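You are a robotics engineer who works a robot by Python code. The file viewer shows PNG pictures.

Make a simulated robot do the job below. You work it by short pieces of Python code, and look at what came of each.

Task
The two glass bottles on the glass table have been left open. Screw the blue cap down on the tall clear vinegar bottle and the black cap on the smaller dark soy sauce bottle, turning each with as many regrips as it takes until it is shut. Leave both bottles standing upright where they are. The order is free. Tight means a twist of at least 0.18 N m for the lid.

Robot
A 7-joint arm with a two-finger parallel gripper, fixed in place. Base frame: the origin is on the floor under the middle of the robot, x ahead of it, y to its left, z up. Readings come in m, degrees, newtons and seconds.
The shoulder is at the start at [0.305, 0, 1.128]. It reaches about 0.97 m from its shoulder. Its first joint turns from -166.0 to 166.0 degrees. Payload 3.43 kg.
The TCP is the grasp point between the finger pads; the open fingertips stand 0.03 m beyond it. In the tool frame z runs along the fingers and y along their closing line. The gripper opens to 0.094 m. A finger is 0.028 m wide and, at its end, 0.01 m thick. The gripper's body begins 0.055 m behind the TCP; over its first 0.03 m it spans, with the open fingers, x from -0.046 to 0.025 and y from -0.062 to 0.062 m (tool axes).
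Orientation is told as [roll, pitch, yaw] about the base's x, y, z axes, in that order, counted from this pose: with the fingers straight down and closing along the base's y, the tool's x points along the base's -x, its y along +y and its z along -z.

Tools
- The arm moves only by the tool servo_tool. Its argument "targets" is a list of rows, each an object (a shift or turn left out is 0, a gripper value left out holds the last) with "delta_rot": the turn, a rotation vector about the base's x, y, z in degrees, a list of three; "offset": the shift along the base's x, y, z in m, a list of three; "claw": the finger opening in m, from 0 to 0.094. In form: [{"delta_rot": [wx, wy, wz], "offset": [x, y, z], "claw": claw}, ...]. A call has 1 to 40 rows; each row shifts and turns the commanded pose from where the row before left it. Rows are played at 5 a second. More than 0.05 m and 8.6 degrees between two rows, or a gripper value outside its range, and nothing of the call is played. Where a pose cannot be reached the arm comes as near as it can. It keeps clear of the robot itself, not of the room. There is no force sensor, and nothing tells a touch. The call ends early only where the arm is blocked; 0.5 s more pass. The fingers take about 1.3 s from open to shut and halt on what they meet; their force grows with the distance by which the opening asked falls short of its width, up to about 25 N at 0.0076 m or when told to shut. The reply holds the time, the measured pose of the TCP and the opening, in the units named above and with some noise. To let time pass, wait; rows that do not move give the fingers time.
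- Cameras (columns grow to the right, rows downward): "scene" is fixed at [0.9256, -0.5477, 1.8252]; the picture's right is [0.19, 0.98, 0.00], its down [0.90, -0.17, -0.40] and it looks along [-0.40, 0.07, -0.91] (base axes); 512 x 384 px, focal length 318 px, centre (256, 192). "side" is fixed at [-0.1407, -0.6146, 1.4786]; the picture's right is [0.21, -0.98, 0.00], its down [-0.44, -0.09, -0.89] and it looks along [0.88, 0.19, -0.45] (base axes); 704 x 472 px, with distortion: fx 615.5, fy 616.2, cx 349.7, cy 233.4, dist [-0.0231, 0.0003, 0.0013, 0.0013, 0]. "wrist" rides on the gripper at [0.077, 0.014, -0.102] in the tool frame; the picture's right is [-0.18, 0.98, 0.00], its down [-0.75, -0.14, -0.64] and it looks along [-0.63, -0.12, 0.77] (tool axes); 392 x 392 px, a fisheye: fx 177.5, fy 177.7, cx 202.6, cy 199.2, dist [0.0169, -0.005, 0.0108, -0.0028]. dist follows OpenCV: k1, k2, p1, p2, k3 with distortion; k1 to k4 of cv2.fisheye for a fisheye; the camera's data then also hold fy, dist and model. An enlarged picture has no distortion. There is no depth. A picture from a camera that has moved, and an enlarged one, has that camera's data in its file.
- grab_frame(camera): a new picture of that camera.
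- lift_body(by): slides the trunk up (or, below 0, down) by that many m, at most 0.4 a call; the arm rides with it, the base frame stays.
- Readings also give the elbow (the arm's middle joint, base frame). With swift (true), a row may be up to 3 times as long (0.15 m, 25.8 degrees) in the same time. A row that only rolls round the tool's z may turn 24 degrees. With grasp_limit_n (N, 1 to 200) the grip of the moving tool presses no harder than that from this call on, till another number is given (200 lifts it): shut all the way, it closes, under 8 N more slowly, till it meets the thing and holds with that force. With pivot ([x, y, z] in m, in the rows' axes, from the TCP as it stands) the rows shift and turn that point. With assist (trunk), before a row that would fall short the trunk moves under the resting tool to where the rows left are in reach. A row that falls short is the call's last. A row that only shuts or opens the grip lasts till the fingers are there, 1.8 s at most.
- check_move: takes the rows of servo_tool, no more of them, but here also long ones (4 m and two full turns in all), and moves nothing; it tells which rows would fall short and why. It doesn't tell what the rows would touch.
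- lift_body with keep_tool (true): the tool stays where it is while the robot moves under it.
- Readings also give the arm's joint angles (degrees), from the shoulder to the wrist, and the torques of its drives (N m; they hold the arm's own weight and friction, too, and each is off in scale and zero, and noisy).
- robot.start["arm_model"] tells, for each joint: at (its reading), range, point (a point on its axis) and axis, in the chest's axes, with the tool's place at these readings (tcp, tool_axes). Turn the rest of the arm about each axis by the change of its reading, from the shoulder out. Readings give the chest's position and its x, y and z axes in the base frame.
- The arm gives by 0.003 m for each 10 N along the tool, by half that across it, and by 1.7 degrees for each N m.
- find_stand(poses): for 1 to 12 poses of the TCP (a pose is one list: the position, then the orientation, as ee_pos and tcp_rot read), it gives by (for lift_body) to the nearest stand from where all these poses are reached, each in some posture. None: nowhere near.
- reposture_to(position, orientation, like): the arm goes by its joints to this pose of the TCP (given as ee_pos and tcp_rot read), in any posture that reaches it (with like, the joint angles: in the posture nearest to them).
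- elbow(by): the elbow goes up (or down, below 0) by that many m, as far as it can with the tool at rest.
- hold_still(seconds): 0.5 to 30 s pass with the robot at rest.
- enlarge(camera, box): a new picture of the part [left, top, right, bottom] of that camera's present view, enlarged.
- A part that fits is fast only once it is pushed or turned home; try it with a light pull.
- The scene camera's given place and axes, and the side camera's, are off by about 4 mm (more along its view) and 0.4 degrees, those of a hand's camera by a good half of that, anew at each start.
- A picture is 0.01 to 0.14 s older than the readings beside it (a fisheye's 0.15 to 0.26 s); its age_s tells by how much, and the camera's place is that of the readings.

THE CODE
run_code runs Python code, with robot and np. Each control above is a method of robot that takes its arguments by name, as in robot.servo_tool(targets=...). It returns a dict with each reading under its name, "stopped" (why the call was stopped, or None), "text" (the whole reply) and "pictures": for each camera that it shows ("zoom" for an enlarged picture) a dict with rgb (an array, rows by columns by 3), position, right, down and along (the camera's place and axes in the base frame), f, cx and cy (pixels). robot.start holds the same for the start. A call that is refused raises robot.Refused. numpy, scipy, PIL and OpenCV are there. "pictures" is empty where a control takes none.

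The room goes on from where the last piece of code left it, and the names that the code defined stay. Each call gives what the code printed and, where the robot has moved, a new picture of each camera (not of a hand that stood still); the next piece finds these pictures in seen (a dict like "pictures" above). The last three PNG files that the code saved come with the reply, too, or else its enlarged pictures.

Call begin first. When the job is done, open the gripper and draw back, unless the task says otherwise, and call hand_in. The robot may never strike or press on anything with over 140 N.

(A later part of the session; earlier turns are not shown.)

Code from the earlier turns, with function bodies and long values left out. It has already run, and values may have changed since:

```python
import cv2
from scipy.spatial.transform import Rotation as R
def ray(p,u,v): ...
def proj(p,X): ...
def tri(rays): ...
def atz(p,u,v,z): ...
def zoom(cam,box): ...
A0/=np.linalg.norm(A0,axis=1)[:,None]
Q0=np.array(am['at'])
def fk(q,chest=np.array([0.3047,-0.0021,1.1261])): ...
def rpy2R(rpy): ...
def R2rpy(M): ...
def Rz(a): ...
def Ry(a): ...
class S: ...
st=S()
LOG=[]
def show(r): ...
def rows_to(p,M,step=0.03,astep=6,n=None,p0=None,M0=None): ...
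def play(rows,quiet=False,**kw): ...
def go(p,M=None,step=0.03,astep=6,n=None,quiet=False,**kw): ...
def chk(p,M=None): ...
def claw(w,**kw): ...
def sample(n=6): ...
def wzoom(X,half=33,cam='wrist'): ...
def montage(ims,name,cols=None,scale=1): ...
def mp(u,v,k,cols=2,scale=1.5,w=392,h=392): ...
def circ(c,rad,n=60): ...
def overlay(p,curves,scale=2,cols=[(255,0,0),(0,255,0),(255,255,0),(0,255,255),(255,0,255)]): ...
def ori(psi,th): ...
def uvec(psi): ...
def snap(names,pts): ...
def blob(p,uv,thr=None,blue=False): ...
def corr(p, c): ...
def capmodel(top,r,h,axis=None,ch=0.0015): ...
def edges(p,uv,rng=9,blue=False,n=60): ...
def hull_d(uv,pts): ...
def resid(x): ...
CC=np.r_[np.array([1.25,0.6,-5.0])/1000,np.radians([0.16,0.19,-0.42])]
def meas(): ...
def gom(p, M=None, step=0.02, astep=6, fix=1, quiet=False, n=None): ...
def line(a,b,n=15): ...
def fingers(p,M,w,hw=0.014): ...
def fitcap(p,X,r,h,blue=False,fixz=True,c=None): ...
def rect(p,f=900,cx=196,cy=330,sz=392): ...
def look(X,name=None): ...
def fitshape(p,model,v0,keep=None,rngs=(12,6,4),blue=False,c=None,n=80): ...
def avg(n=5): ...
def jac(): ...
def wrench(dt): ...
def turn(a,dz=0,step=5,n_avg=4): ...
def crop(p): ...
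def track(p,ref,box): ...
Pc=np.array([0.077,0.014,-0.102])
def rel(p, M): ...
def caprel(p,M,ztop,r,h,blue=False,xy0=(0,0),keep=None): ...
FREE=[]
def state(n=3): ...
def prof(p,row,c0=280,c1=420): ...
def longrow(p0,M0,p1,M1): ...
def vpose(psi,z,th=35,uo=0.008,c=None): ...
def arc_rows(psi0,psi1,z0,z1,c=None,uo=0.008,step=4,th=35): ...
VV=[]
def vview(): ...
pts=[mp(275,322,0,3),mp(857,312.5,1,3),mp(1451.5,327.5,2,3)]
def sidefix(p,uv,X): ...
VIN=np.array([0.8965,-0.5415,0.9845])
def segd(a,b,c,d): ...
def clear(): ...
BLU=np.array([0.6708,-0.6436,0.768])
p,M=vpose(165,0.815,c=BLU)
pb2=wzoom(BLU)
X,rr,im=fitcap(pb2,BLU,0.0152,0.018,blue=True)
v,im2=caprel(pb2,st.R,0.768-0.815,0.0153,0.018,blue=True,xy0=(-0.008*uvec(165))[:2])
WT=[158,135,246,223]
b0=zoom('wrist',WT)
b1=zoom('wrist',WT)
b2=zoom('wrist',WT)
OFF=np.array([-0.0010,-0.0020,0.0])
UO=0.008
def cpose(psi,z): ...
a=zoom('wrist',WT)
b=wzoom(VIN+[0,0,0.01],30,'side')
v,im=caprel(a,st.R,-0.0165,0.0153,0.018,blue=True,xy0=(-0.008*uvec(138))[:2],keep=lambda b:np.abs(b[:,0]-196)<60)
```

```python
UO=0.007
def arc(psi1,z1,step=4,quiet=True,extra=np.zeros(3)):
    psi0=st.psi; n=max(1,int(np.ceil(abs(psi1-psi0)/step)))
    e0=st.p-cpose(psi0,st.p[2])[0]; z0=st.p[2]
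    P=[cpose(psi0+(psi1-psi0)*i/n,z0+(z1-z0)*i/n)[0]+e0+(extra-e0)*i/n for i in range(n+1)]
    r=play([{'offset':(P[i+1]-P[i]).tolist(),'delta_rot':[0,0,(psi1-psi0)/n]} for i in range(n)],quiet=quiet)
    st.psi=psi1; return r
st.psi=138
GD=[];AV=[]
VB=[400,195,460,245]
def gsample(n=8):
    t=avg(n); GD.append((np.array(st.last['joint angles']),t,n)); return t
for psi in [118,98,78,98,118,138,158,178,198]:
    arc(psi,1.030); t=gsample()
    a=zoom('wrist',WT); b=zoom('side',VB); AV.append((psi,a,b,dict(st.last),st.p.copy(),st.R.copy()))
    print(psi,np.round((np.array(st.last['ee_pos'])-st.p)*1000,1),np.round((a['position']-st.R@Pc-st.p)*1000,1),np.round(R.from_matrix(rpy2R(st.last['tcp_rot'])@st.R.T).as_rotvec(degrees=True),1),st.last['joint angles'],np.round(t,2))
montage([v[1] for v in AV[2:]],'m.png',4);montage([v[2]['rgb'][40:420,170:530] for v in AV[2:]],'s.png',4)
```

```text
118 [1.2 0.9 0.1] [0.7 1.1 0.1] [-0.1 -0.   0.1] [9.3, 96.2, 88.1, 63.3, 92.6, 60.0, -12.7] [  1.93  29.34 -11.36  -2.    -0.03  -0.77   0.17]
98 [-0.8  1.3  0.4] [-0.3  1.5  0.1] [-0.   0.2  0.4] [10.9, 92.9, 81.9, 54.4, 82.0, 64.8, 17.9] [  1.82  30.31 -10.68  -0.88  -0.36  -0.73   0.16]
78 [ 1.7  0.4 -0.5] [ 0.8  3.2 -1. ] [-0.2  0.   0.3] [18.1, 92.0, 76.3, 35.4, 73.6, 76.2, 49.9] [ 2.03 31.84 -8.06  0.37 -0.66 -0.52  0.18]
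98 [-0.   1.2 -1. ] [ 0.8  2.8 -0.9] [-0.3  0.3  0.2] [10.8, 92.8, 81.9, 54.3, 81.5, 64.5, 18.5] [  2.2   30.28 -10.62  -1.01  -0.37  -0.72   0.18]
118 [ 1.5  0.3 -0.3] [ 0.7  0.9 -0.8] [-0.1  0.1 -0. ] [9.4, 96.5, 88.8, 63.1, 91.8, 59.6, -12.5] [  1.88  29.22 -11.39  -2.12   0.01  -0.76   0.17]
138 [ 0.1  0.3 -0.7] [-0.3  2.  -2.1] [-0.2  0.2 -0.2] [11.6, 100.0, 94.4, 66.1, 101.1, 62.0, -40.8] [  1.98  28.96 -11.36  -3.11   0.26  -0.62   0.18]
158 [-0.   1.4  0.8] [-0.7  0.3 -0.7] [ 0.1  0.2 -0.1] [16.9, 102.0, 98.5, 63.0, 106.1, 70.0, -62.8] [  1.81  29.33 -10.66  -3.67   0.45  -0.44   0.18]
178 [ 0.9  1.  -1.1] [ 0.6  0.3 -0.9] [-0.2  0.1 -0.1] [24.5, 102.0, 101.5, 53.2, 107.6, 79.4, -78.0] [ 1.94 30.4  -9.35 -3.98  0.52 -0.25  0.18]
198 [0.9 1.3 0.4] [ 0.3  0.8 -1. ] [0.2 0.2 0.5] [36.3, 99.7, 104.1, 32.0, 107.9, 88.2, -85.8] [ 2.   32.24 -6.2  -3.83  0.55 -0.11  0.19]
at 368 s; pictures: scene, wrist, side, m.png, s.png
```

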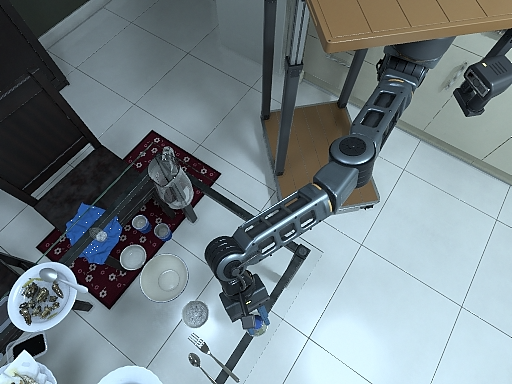

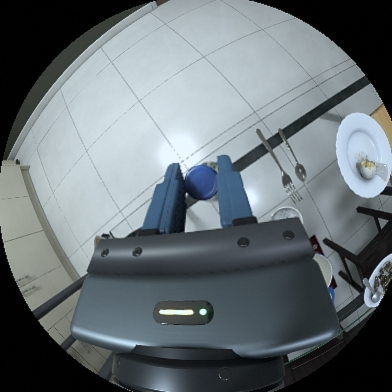

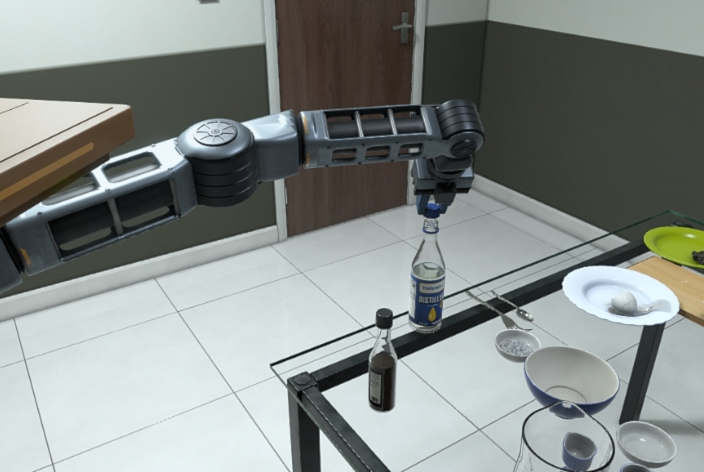

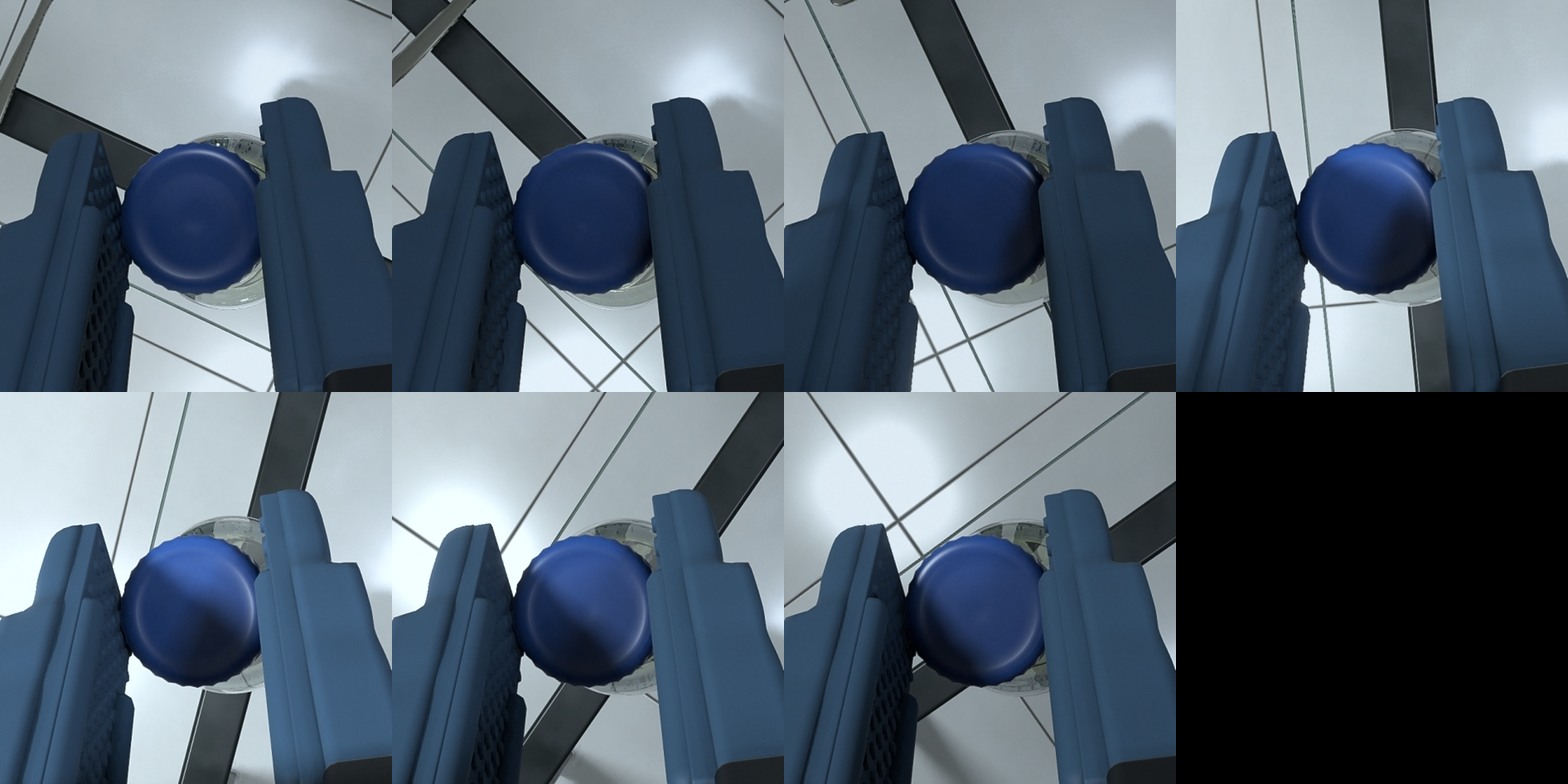

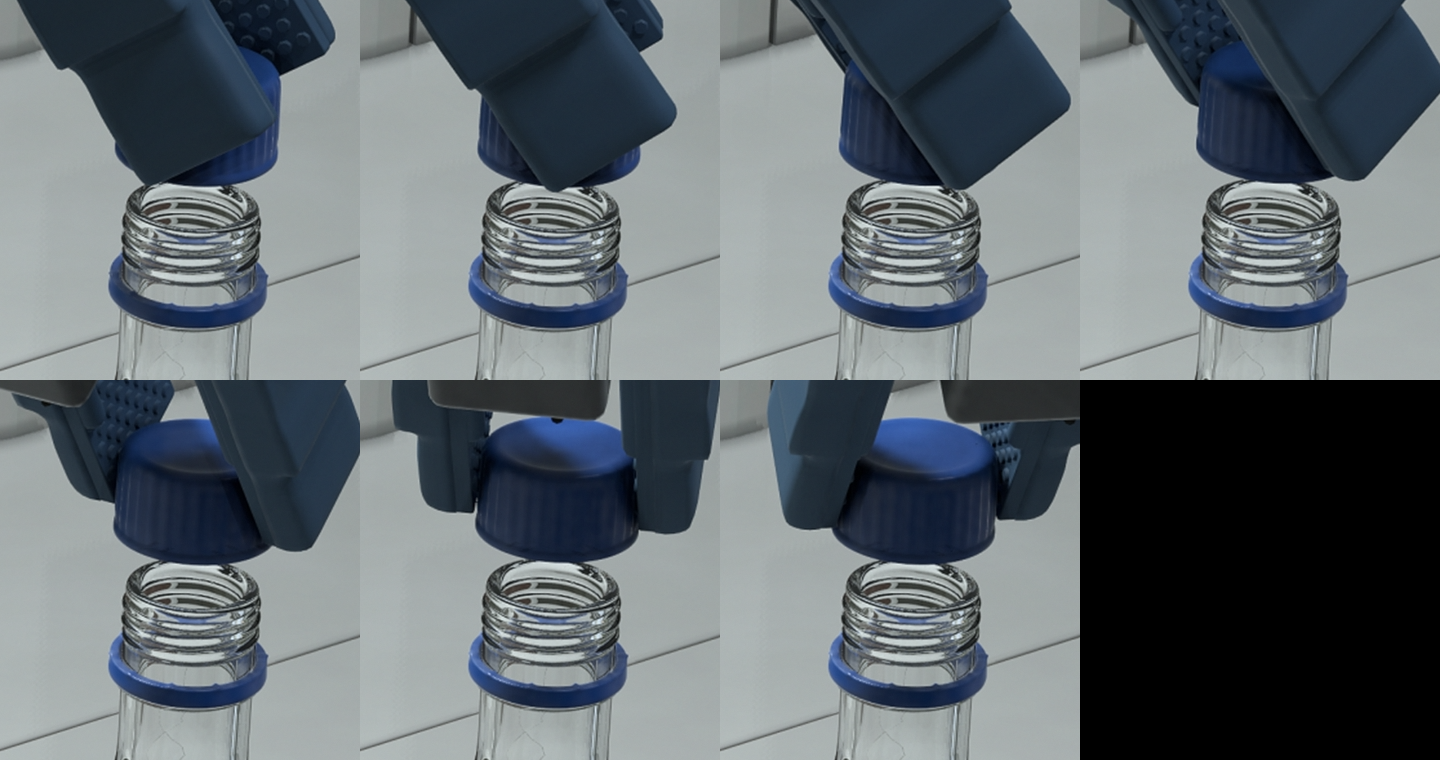

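```python
# shoulder: offset of its centre from the rim's, in the earlier clear views
sh=[mp(319,322,0,3),mp(899.5,316.5,1,3),mp(1498,328,2,3)]
for v,uv,uv2 in zip(VV,pts,sh):
    q=corr(v[0],CC); a=atz(q,*uv,VIN[2])
    print([np.round((atz(q,*uv2,z)-a)[:2]*1000,1) for z in (0.88,0.90,0.92)])
ZS=0.895
for (psi,a,b,rd,cp,cM),(t_,b_) in zip(AV[2:],[(132,308),(133,308),(130,305),(129,304),(124,301),(127,303),(128,304)]):
    q=corr(rel(a,cM),CC); capc=atz(q,196.5,217.5,-0.0175)
    vv=(t_+b_)/2; X=atz(q,228,vv,ZS-1.030)
    print(psi,'bottle minus cap along u %.1f mm'%((X-capc)@uvec(psi)*1000),'cap u %.1f'%(capc@uvec(psi)*1000))
def links(q):
    Rm=np.eye(3);Rs=[];axs=[]
    for i in range(7):
        axs.append(Rm@A0[i]);Rm=Rm@R.from_rotvec(A0[i]*np.radians(q[i]-Q0[i])).as_matrix();Rs.append(Rm)
    return Rs,axs
def regr(q):
    Rs,axs=links(q);Y=np.zeros((7,28))
    for j in range(7):
        Y[j,21+j]=1
        for i in range(j,7): Y[j,3*i:3*i+3]=np.cross(Rs[i].T,[0,0,1.])@axs[j]
    return Y
data=list(GD)+[(np.array(v[1]['joint angles']),v[4],6) for v in VV]+[(q,t,6) for q,t in FREE]+[(np.array(c['joint angles']),np.array(c['joint torques']),0.7) for a_,b_,c in LOG if a_[2]>0.97]
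NS=np.array([0.25,0.35,0.3,0.3,0.05,0.05,0.04])
Aa=np.vstack([regr(q)*np.sqrt(n)/NS[:,None] for q,t,n in data]);bb=np.concatenate([t*np.sqrt(n)/NS for q,t,n in data])
PI=np.linalg.solve(Aa.T@Aa+1e-3*np.eye(28),Aa.T@bb)
print('rms',np.sqrt(np.mean([(regr(q)@PI-t)**2 for q,t,n in GD],0)), 'offsets',PI[21:])
```

```text
[array([-0. , -0.3]), array([-0.8, -0.9]), array([-1.6, -1.5])]
[array([ 0.2, -0.1]), array([-0. , -1.1]), array([-0.2, -2. ])]
[array([-0.1, -0.7]), array([-1.2, -0.5]), array([-2.3, -0.2])]
78 bottle minus cap along u 0.3 mm cap u -7.0
98 bottle minus cap along u 0.5 mm cap u -7.0
118 bottle minus cap along u -0.6 mm cap u -7.0
138 bottle minus cap along u -0.9 mm cap u -7.0
158 bottle minus cap along u -2.3 mm cap u -7.0
178 bottle minus cap along u -1.4 mm cap u -7.0
198 bottle minus cap along u -1.1 mm cap u -7.0
rms [0.1126 0.0633 0.0832 0.0841 0.0142 0.0176 0.0085] offsets [  1.9304 -11.0956  -1.3283  -1.3394  -0.0903  -0.1186   0.1866]
at 368 s; pictures: none, as the robot has not moved
```

```python
OFF=np.array([0.0002,-0.0016,0.0])
SIG=np.array([0.3,0.6,0.45,0.35,0.05,0.05,0.03])
def jac():
    p,M,pts_,axs=fk(st.last['joint angles'],np.array(st.last['chest position']))
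    tip=p-UO*uvec(st.psi)+[0,0,-0.025]
    return np.vstack([np.cross(axs,tip-pts_).T,axs.T])
def dtau(t=None):
    t=np.array(st.last['joint torques']) if t is None else t
    return t-regr(st.last['joint angles'])@PI
def vstate(n=4,tag=''):
    t=avg(n) if n else None; d=dtau(t); w=wrench(d); u=uvec(st.psi); v=uvec(st.psi+90)
    e=(np.array(st.last['ee_pos'])-st.p)*1000; er=R.from_matrix(rpy2R(st.last['tcp_rot'])@st.R.T).as_rotvec(degrees=True)
    print(tag,'psi %.0f cz %.4f z %.4f'%(st.psi,st.p[2],st.last['ee_pos'][2]),'err u,v %.1f %.1f'%(e@u,e@v),'rot u,v,z %.1f %.1f %.1f'%(er@u,er@v,er[2]),'open',st.last['opening'],'F u,v,z %.1f %.1f %.1f'%(w[:3]@u,w[:3]@v,w[2]),'Mz %.3f'%w[3],'d7/cos %.3f'%(d[6]/np.cos(np.radians(35))))
    return w
VW=[395,205,460,340]
vside0=zoom('side',VW); vlab0=zoom('side',[402,270,452,337])
r=go(*cpose(198,1.022),n=2,quiet=True); vstate()
sims=[]
for i in range(10):
    r=go(st.p+[0,0,-0.002],n=1,quiet=True); w=vstate()
    if i%2==1 or w[2]<-3: sims.append(zoom('side',VB)['rgb'][40:420,170:530])
    if w[2]<-3: break
montage(sims,'s.png')
```

```text
psi 198 cz 1.0220 z 1.0224 err u,v -0.3 -0.3 rot u,v,z -0.2 -0.1 0.5 open 0.0304 F u,v,z 0.4 -0.0 0.4 Mz 0.019 d7/cos -0.020
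 psi 198 cz 1.0200 z 1.0196 err u,v -0.4 -1.4 rot u,v,z -0.2 -0.1 0.5 open 0.0304 F u,v,z 0.1 -0.1 -0.1 Mz 0.014 d7/cos -0.014
 psi 198 cz 1.0180 z 1.0180 err u,v -0.9 -0.3 rot u,v,z -0.2 -0.1 0.4 open 0.0304 F u,v,z 0.3 -0.4 0.1 Mz -0.012 d7/cos 0.017
 psi 198 cz 1.0160 z 1.0155 err u,v -1.8 -1.2 rot u,v,z -0.2 -0.1 0.4 open 0.0304 F u,v,z -0.2 -0.7 0.0 Mz -0.009 d7/cos 0.017
 psi 198 cz 1.0140 z 1.0140 err u,v 0.9 -0.2 rot u,v,z -0.2 -0.1 0.4 open 0.0304 F u,v,z 0.2 -1.0 -0.2 Mz 0.015 d7/cos -0.005
 psi 198 cz 1.0120 z 1.0129 err u,v -0.0 -0.5 rot u,v,z -0.2 -0.1 0.4 open 0.0304 F u,v,z -0.3 -0.7 -0.0 Mz 0.018 d7/cos -0.011
 psi 198 cz 1.0100 z 1.0085 err u,v -1.4 -0.6 rot u,v,z -0.2 -0.1 0.4 open 0.0304 F u,v,z -0.2 -0.7 0.2 Mz 0.008 d7/cos -0.002
 psi 198 cz 1.0080 z 1.0073 err u,v -0.4 -0.6 rot u,v,z -0.2 -0.1 0.4 open 0.0304 F u,v,z -0.3 -0.6 0.5 Mz -0.031 d7/cos 0.038
 psi 198 cz 1.0060 z 1.0056 err u,v -0.5 -1.1 rot u,v,z 0.0 -0.1 0.2 open 0.0304 F u,v,z -0.1 -1.1 -1.7 Mz -0.062 d7/cos 0.072
 psi 198 cz 1.0040 z 1.0056 err u,v -0.5 -1.0 rot u,v,z -0.1 0.1 0.4 open 0.0304 F u,v,z -0.4 -1.2 -5.2 Mz -0.008 d7/cos 0.020
at 394 s; pictures: scene, wrist, side, s.png
```

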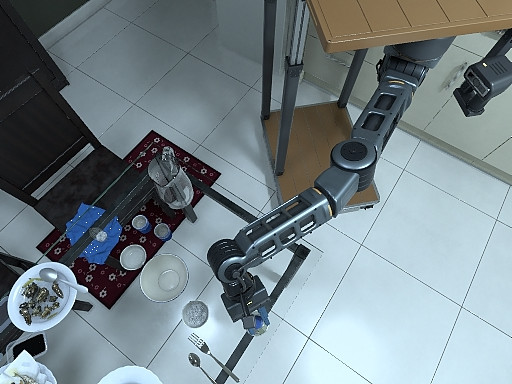

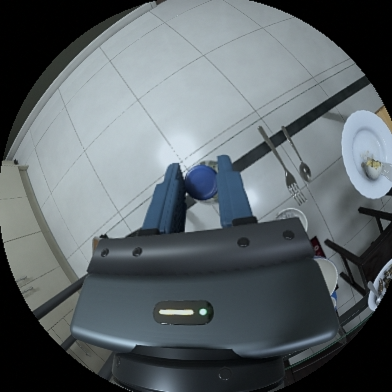

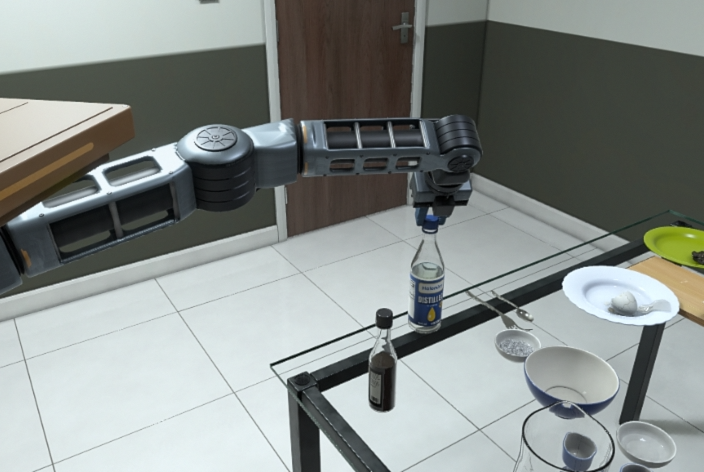

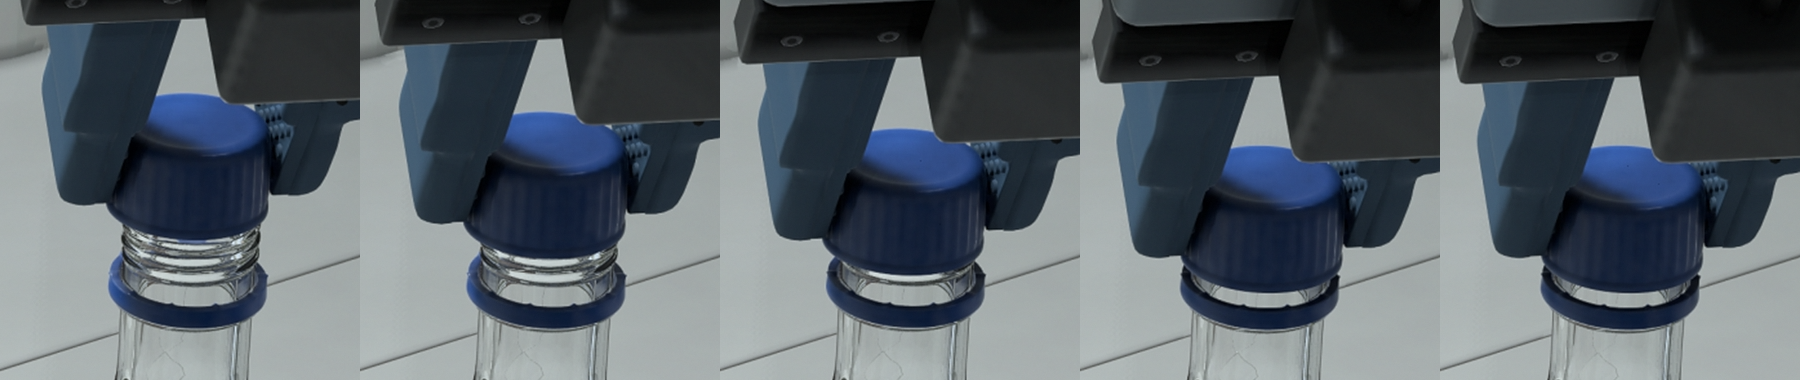

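```python
OFF=np.array([0.0005,-0.0024,0.0])
r=go(*cpose(198,1.0015),n=2,quiet=True); vstate()
LB=[402,270,452,337]
def vcheck():
    p=zoom('side',LB); return p,track(p,vlab0,(300,170,420,260))
sims=[];lims=[vlab0['rgb'][:,200:500]]
for i in range(3):
    arc(st.psi-20,st.p[2]-0.00025,step=3.4); vstate(0,'  now'); w=vstate()
    p,tr=vcheck(); print('      label',tr)
    sims.append(zoom('side',VB)['rgb'][40:420,170:530]); lims.append(p['rgb'][:,200:500])
    if np.linalg.norm(w[:2])>3 or abs(tr[0])>8: break
montage(sims,'s.png'); montage(lims,'m.png')
```

```text
psi 198 cz 1.0015 z 1.0063 err u,v -0.5 -2.2 rot u,v,z -0.2 0.2 0.4 open 0.0304 F u,v,z -1.6 2.3 -11.2 Mz 0.099 d7/cos -0.124
  now psi 178 cz 1.0012 z 1.0071 err u,v -0.0 -2.6 rot u,v,z -0.4 0.3 0.4 open 0.0304 F u,v,z -2.6 2.4 -9.4 Mz 0.179 d7/cos -0.209
 psi 178 cz 1.0012 z 1.0071 err u,v 0.3 -2.6 rot u,v,z -0.3 0.4 0.2 open 0.0304 F u,v,z -1.8 1.6 -8.8 Mz 0.168 d7/cos -0.185
      label (-5, 1, 0.99)
  now psi 158 cz 1.0010 z 1.0053 err u,v 1.0 -2.8 rot u,v,z -0.1 0.3 0.4 open 0.0304 F u,v,z -1.7 0.9 -8.1 Mz 0.065 d7/cos -0.075
 psi 158 cz 1.0010 z 1.0053 err u,v 1.0 -2.8 rot u,v,z -0.1 0.3 0.4 open 0.0304 F u,v,z -2.3 1.0 -8.7 Mz 0.049 d7/cos -0.060
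      label (-4, 0, 0.98)
  now psi 138 cz 1.0007 z 1.0052 err u,v 1.6 -1.8 rot u,v,z -0.2 0.3 0.4 open 0.0304 F u,v,z -0.9 0.6 -7.6 Mz -0.005 d7/cos -0.001
 psi 138 cz 1.0007 z 1.0052 err u,v 1.7 -1.9 rot u,v,z -0.2 0.3 0.4 open 0.0304 F u,v,z -1.4 0.4 -7.5 Mz 0.001 d7/cos -0.005
      label (-5, 1, 0.97)
at 408 s; pictures: scene, wrist, side, s.png, m.png
```

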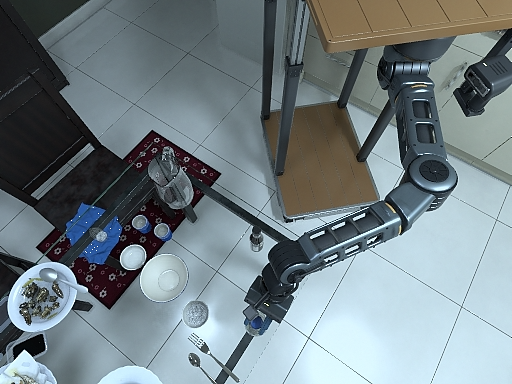

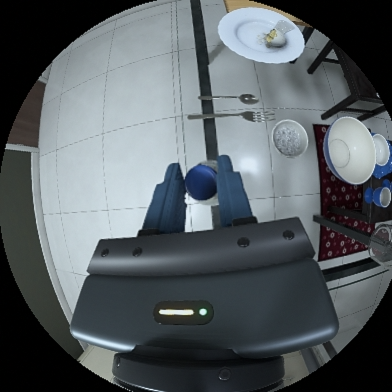

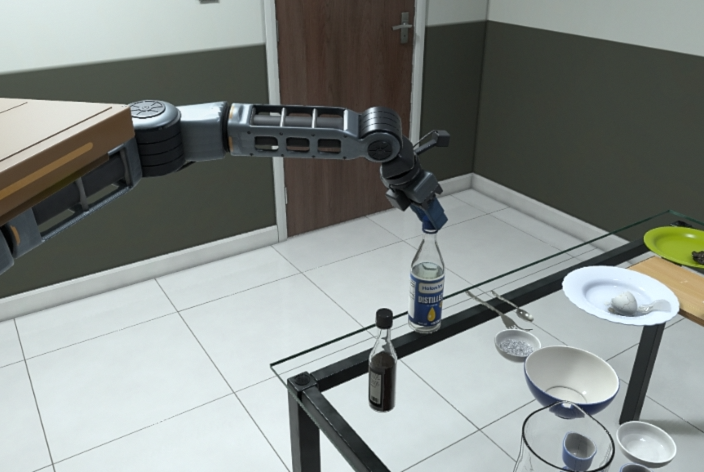

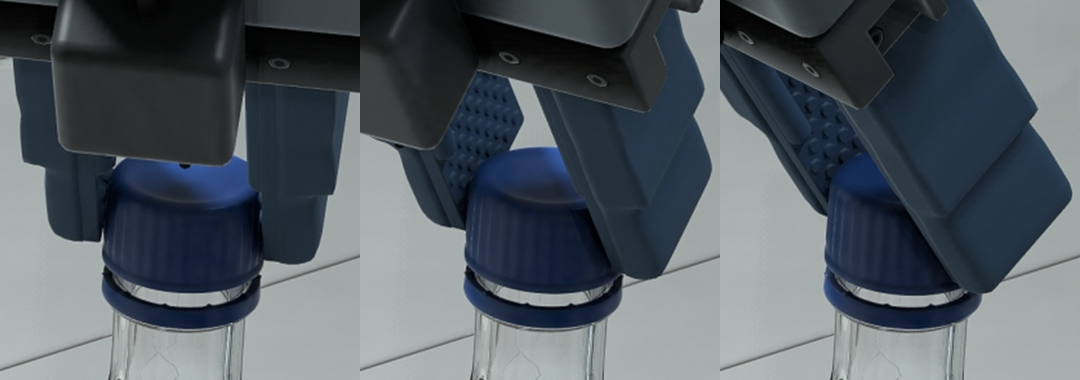

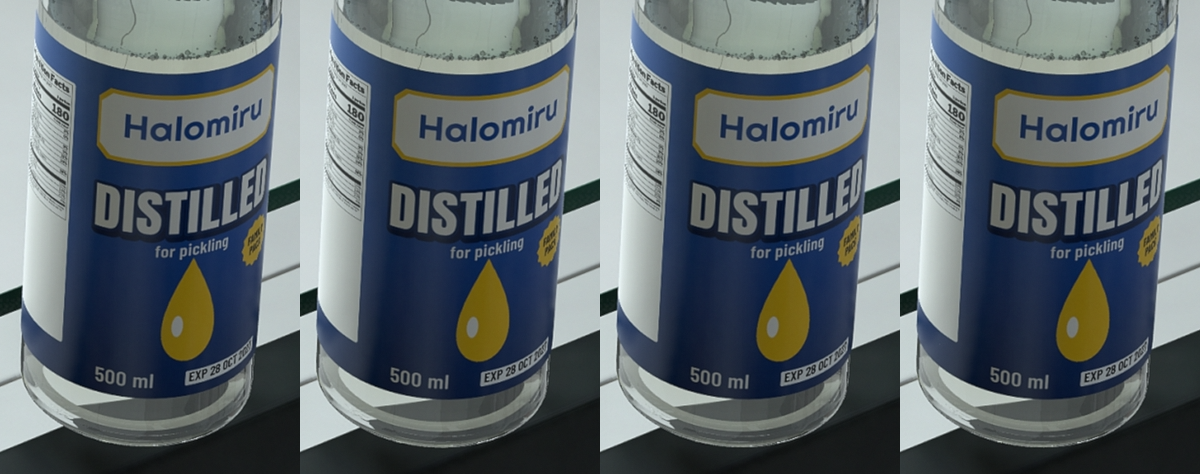

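```python
SIG6=np.array([0.2,0.35,0.3,0.3,0.035,0.04,0.04])
def w6(d):
    J=jac(); A=J.T/SIG6[:,None]; w=np.linalg.lstsq(A,d/SIG6,rcond=None)[0]
    return w,np.sqrt(np.diag(np.linalg.inv(A.T@A)))
def vstate(n=4,tag=''):
    t=avg(n) if n else None; d=dtau(t); w,sd=w6(d); u=uvec(st.psi); v=uvec(st.psi+90)
    e=(np.array(st.last['ee_pos'])-st.p)*1000; er=R.from_matrix(rpy2R(st.last['tcp_rot'])@st.R.T).as_rotvec(degrees=True)
    print(tag,'psi %.0f cz %.4f z %.4f'%(st.psi,st.p[2],st.last['ee_pos'][2]),'err u,v %.1f %.1f'%(e@u,e@v),'rot u,v,z %.1f %.1f %.1f'%(er@u,er@v,er[2]),'open',st.last['opening'],'F u,v,z %.1f %.1f %.1f'%(w[:3]@u,w[:3]@v,w[2]),'M u,v,z %.2f %.2f %.3f'%(w[3:]@u,w[3:]@v,w[5]),'d7/cos %.3f'%(d[6]/np.cos(np.radians(35))))
    return w
print(w6(dtau())[1])
sims=[sims[-1]]
for i in range(3):
    arc(st.psi-20,st.p[2]-0.00025,step=3.4); vstate(0,'  now'); w=vstate()
    p,tr=vcheck(); print('      label',tr)
    sims.append(zoom('side',VB)['rgb'][40:420,170:530])
    if np.linalg.norm(w[:2])>4 or abs(tr[0])>14: break
montage(sims,'s.png')
```

```text
[1.2733 1.2932 0.5044 0.2622 0.2616 0.0691]
  now psi 118 cz 1.0005 z 1.0046 err u,v 2.5 -1.5 rot u,v,z -0.2 0.2 0.2 open 0.0304 F u,v,z -3.1 0.8 -7.6 M u,v,z 0.10 -0.22 -0.002 d7/cos -0.075
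 psi 118 cz 1.0005 z 1.0046 err u,v 2.4 -1.5 rot u,v,z -0.3 0.2 0.1 open 0.0304 F u,v,z -0.9 0.7 -7.5 M u,v,z 0.10 0.22 -0.050 d7/cos -0.032
      label (-5, 1, 0.98)
  now psi 98 cz 1.0002 z 1.0045 err u,v 2.5 -0.3 rot u,v,z -0.5 0.1 0.2 open 0.0304 F u,v,z -3.3 -0.9 -7.6 M u,v,z 0.42 -0.37 -0.172 d7/cos -0.111
 psi 98 cz 1.0002 z 1.0044 err u,v 2.6 -0.3 rot u,v,z -0.2 0.1 0.1 open 0.0304 F u,v,z -1.9 0.2 -7.7 M u,v,z 0.23 -0.17 -0.038 d7/cos -0.124
      label (-5, 1, 0.99)
  now psi 78 cz 1.0000 z 1.0048 err u,v 2.9 -1.1 rot u,v,z -0.2 0.1 0.2 open 0.0304 F u,v,z -0.5 -1.7 -6.7 M u,v,z 0.59 0.08 -0.198 d7/cos -0.197
 psi 78 cz 1.0000 z 1.0048 err u,v 3.0 -1.2 rot u,v,z -0.4 -0.1 0.2 open 0.0304 F u,v,z -1.3 -1.3 -5.6 M u,v,z 0.56 -0.13 -0.198 d7/cos -0.175
      label (-4, 0, 0.97)
at 419 s; pictures: scene, wrist, side, s.png
```

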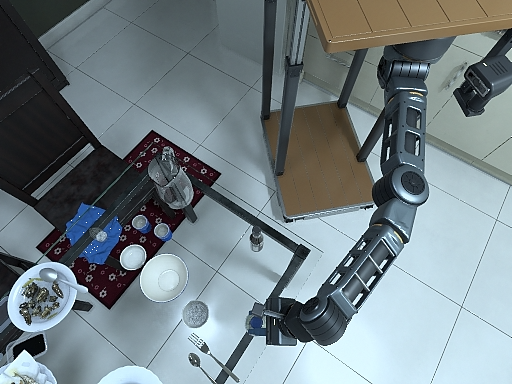

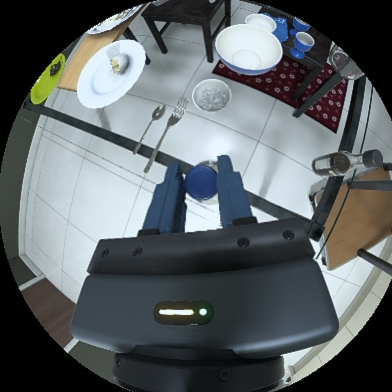

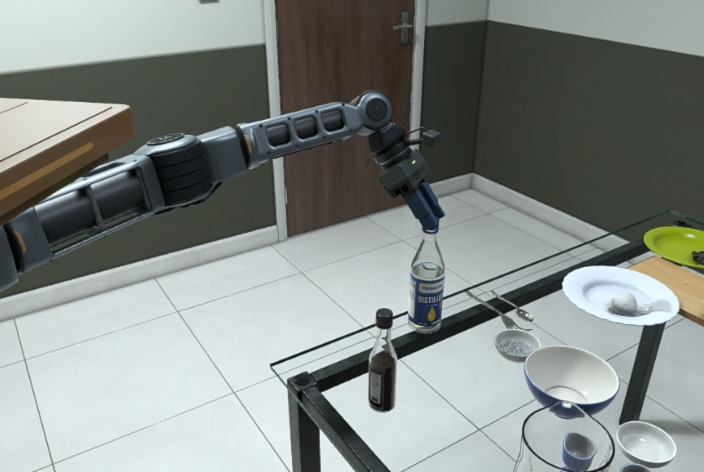

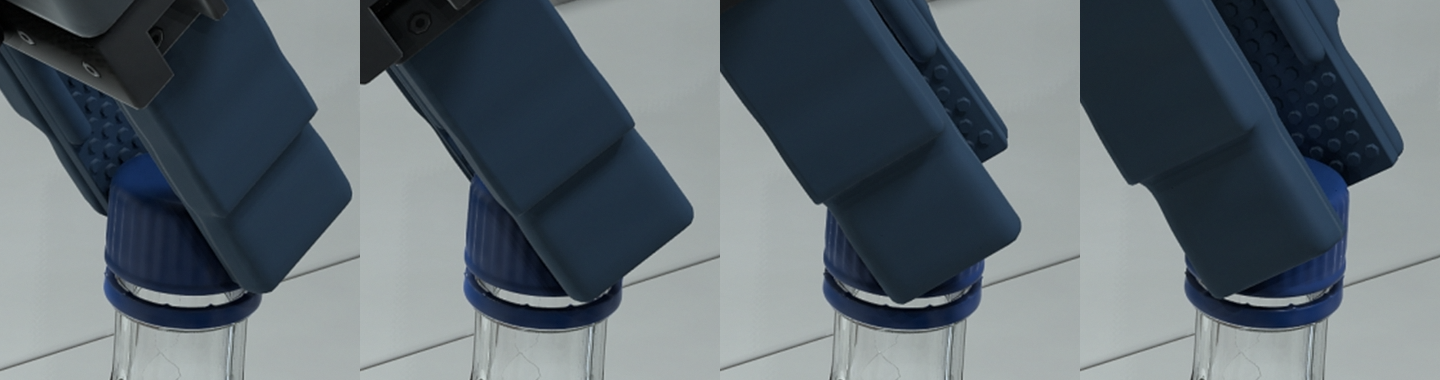

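```python
r=go(st.p+[0,0,0.0035],n=2,quiet=True); vstate(2)
r=play([{'claw':0.034},{'claw':0.040},{'claw':0.056}],quiet=True); vstate(4)
BV=[]
def vcap():
    a=zoom('wrist',WT)
    v,im=caprel(a,st.R,-0.0165,0.0153,0.018,blue=True,xy0=(-0.007*uvec(st.psi))[:2])
    du,dv=1000*v@uvec(st.psi)[:2]+7.0,1000*v@uvec(st.psi+90)[:2]+0.6
    print('psi',st.psi,'cap offset from grip centre u %.1f v %.1f'%(du,dv),'base',np.round(du*uvec(st.psi)+dv*uvec(st.psi+90),1)[:2]); BV.append(im)
    return (du*uvec(st.psi)+dv*uvec(st.psi+90))/1000
vcap()
for psi in (108,138,168,193):
    arc(psi,1.0045); gsample(6); vcap()
montage(BV,'m.png',3,0.7); montage([zoom('side',VB)],'s.png')
```

```text
psi 78 cz 1.0035 z 1.0048 err u,v 2.5 -1.4 rot u,v,z -0.3 -0.2 0.3 open 0.0304 F u,v,z -1.3 -0.2 0.4 M u,v,z 0.37 -0.17 -0.065 d7/cos -0.191
 psi 78 cz 1.0035 z 1.0042 err u,v 1.9 -0.0 rot u,v,z -0.0 0.1 0.2 open 0.056 F u,v,z -0.5 -1.7 0.0 M u,v,z 0.36 -0.09 -0.235 d7/cos 0.002
psi 78 cap offset from grip centre u 0.9 v 0.2 base [0.  0.9]
psi 108 cap offset from grip centre u 1.2 v 1.1 base [-1.4  0.8]
psi 138 cap offset from grip centre u 1.5 v 0.4 base [-1.4  0.7]
psi 168 cap offset from grip centre u 1.1 v -1.2 base [-0.8  1.4]
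psi 193 cap offset from grip centre u 1.0 v -0.7 base [-1.1  0.4]
at 444 s; pictures: scene, wrist, side, m.png, s.png
```

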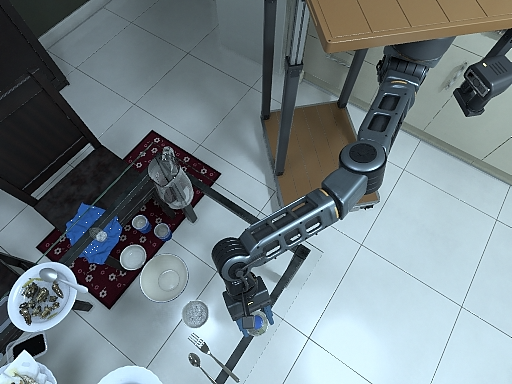

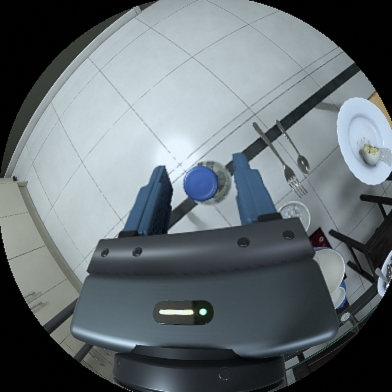

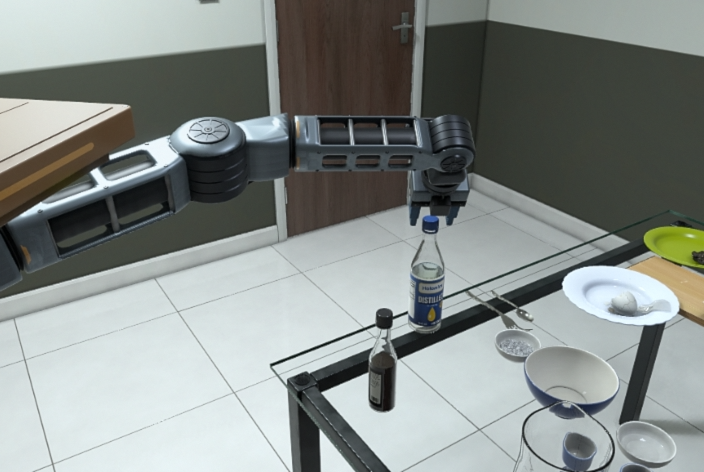

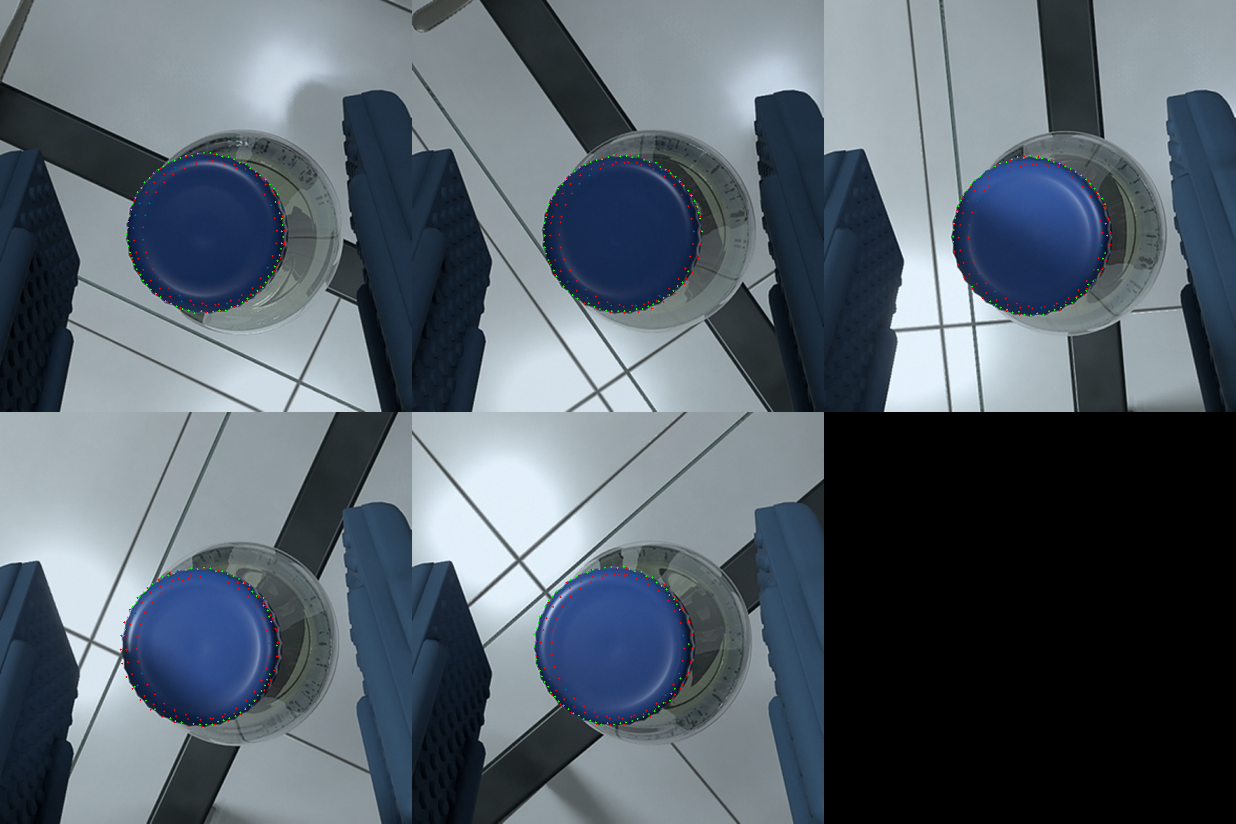

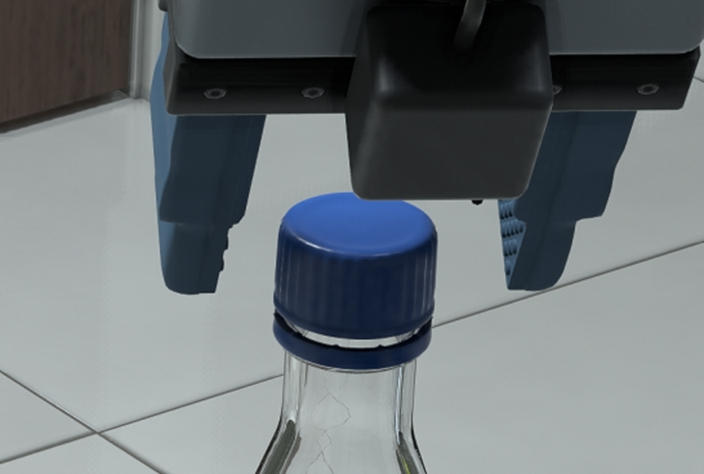

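```python
def refit():
    global PI
    data=list(GD)+[(np.array(v[1]['joint angles']),v[4],6) for v in VV]+[(q,t,3) for q,t in FREE]+[(np.array(c['joint angles']),np.array(c['joint torques']),0.3) for a_,b_,c in LOG if a_[2]>1.025]
    Aa=np.vstack([regr(q)*np.sqrt(n)/NS[:,None] for q,t,n in data]);bb=np.concatenate([t*np.sqrt(n)/NS for q,t,n in data])
    PI=np.linalg.solve(Aa.T@Aa+1e-3*np.eye(28),Aa.T@bb)
    print('rms',np.sqrt(np.mean([(regr(q)@PI-t)**2 for q,t,n in GD],0)))
refit()
OFF=np.array([-0.0005,-0.0016,0.0])
arc(188,1.0045); off=vcap(); vstate(4,'free')
r=play([{'claw':0.04},{'claw':0.0}],quiet=True); vstate(4,'grip')
r=go(st.p+[0,0,-0.0055],n=2,quiet=True); vstate(4,'press')
sims=[]
for i in range(5):
    arc(st.psi-20,st.p[2]-0.00025,step=3.4); w=vstate()
    p,tr=vcheck(); print('      label',tr)
    sims.append(zoom('side',VB)['rgb'][40:420,170:530])
    if np.linalg.norm(w[:2])>4.5 or abs(tr[0])>16: break
montage(sims,'s.png')
```

```text
rms [0.1079 0.0872 0.1012 0.0824 0.0157 0.0229 0.0121]
psi 188 cap offset from grip centre u -0.6 v -0.0 base [0.6 0.1]
free psi 188 cz 1.0045 z 1.0054 err u,v -0.3 -2.2 rot u,v,z -0.2 -0.2 0.3 open 0.056 F u,v,z -0.4 1.2 0.3 M u,v,z -0.21 -0.08 0.191 d7/cos -0.054
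grip psi 188 cz 1.0045 z 1.0050 err u,v -0.4 -1.9 rot u,v,z -0.2 0.2 0.3 open 0.0304 F u,v,z -0.5 0.9 -0.9 M u,v,z -0.29 -0.09 0.242 d7/cos -0.048
press psi 188 cz 0.9990 z 1.0049 err u,v -0.3 -1.9 rot u,v,z -0.2 0.3 0.3 open 0.0304 F u,v,z -0.6 -0.4 -10.9 M u,v,z -0.09 0.05 0.160 d7/cos -0.090
 psi 168 cz 0.9987 z 1.0056 err u,v -0.8 -2.1 rot u,v,z -0.5 0.3 0.1 open 0.0305 F u,v,z -0.2 -0.6 -10.1 M u,v,z 0.22 0.13 0.062 d7/cos -0.212
      label (-5, 0, 0.99)
 psi 148 cz 0.9985 z 1.0058 err u,v 2.1 -1.5 rot u,v,z -0.4 0.3 0.2 open 0.0304 F u,v,z 1.3 -0.0 -8.8 M u,v,z 0.35 0.37 0.012 d7/cos -0.261
      label (-5, 1, 0.97)
 psi 128 cz 0.9982 z 1.0051 err u,v 1.5 -1.9 rot u,v,z -0.4 0.4 0.3 open 0.0304 F u,v,z 0.4 0.3 -7.7 M u,v,z 0.29 0.16 0.037 d7/cos -0.249
      label (-6, 0, 0.98)
 psi 108 cz 0.9980 z 1.0033 err u,v 1.4 -1.7 rot u,v,z -0.5 0.1 0.1 open 0.0304 F u,v,z -1.4 -1.0 -7.8 M u,v,z 0.54 -0.43 -0.128 d7/cos -0.237
      label (-9, 1, 0.97)
 psi 88 cz 0.9978 z 1.0043 err u,v 2.4 -0.3 rot u,v,z -0.7 0.5 0.2 open 0.0304 F u,v,z 0.7 -0.1 -8.1 M u,v,z 0.27 0.03 0.021 d7/cos -0.209
      label (-10, 2, 0.96)
at 472 s; pictures: scene, wrist, side, s.png
```

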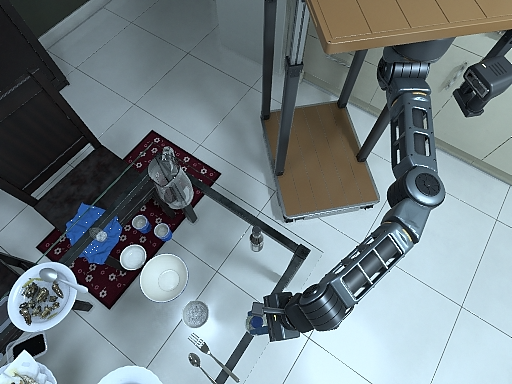

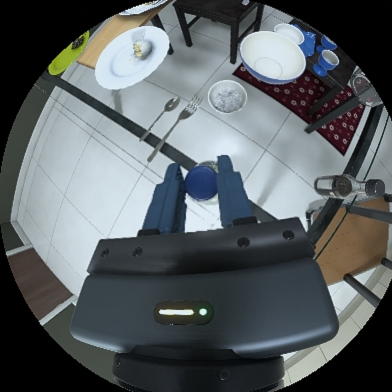

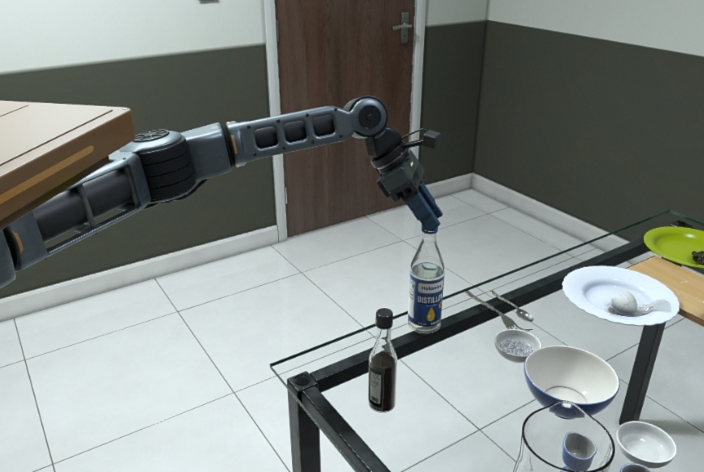

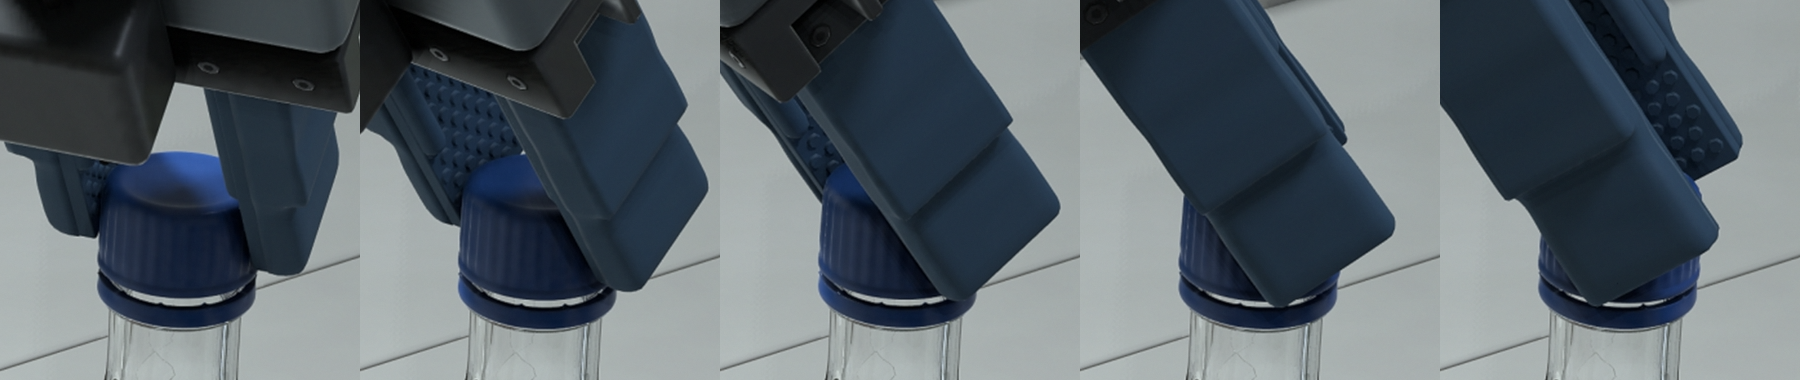

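```python
r=go(st.p+[0,0,0.004],n=2,quiet=True); vstate(2)
r=play([{'claw':0.034},{'claw':0.040},{'claw':0.056}],quiet=True)
BV=[];offs=[]
for psi in (108,128,148,168,183):
    arc(psi,1.0035); gsample(12); offs.append(vcap())
refit(); print(np.mean(offs,0)*1000)
def subtrack(p,ref,box,mx=40):
    l,t,r_,b=box
    T=cv2.cvtColor(np.ascontiguousarray(ref['rgb'][t:b,l:r_]),cv2.COLOR_RGB2GRAY).astype(np.float32)
    I=cv2.cvtColor(np.ascontiguousarray(p['rgb'][t-12:b+12,l-mx:r_+mx]),cv2.COLOR_RGB2GRAY).astype(np.float32)
    m=cv2.matchTemplate(I,T,cv2.TM_CCOEFF_NORMED); y,x_=np.unravel_index(m.argmax(),m.shape); x_=min(max(x_,1),m.shape[1]-2)
    a,b_,c=m[y,x_-1:x_+2]; return x_-mx+0.5*(a-c)/(a-2*b_+c),float(m.max())
def vrot():
    p=zoom('side',LB)
    lab,q1=subtrack(p,vlab0,(320,180,400,232),60); e1,q2=subtrack(p,vlab0,(455,10,495,45),20); e2,q3=subtrack(p,vlab0,(430,395,460,430),20)
    sh=(e1+e2)/2; ang=np.degrees(np.arcsin(np.clip((lab-sh+12)/120,-1,1))-np.arcsin(12/120))
    return p,'label %.1f edges %.1f %.1f (q %.2f %.2f %.2f) -> turn %.1f deg'%(lab,e1,e2,q1,q2,q3,ang),ang
p,s_,ang=vrot(); print(s_)
montage([vlab0['rgb'][:,200:500],p['rgb'][:,200:500],zoom('side',VB)['rgb'][:,170:530]],'s.png')
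```

```text
psi 88 cz 1.0017 z 1.0053 err u,v 0.9 -1.0 rot u,v,z -0.8 0.1 0.3 open 0.0304 F u,v,z 0.3 1.2 -2.8 M u,v,z 0.14 0.27 0.118 d7/cos -0.230
psi 108 cap offset from grip centre u 0.4 v 0.8 base [-0.8  0.1]
psi 128 cap offset from grip centre u 1.0 v 0.6 base [-1.1  0.4]
psi 148 cap offset from grip centre u 0.5 v -0.5 base [-0.1  0.7]
psi 168 cap offset from grip centre u 0.9 v -0.3 base [-0.8  0.5]
psi 183 cap offset from grip centre u 1.8 v -0.2 base [-1.8  0.1]
rms [0.1091 0.0788 0.0936 0.0748 0.0148 0.0203 0.0129]
[-0.9287  0.349   0.    ]
Traceback (most recent call last):
  File "code52", line 19, in <module>
    p,s_,ang=vrot(); print(s_)
             ~~~~^^
  File "code52", line 16, in vrot
    lab,q1=subtrack(p,vlab0,(320,180,400,232),60); e1,q2=subtrack(p,vlab0,(455,10,495,45),20); e2,q3=subtrack(p,vlab0,(430,395,460,430),20)
                                                         ~~~~~~~~^^^^^^^^^^^^^^^^^^^^^^^^^^^^
  File "code52", line 11, in subtrack
    I=cv2.cvtColor(np.ascontiguousarray(p['rgb'][t-12:b+12,l-mx:r_+mx]),cv2.COLOR_RGB2GRAY).astype(np.float32)
      ~~~~~~~~~~~~^^^^^^^^^^^^^^^^^^^^^^^^^^^^^^^^^^^^^^^^^^^^^^^^^^^^^^^^^^^^^^^^^^^^^^^^^
cv2.error: OpenCV(4.12.0) /io/opencv/modules/imgproc/src/color.cpp:199: error: (-215:Assertion failed) !_src.empty() in function 'cvtColor'
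at 514 s; pictures: scene, wrist, side, 1028_zoom.png, 1042_zoom.png, 1043_zoom.png
```

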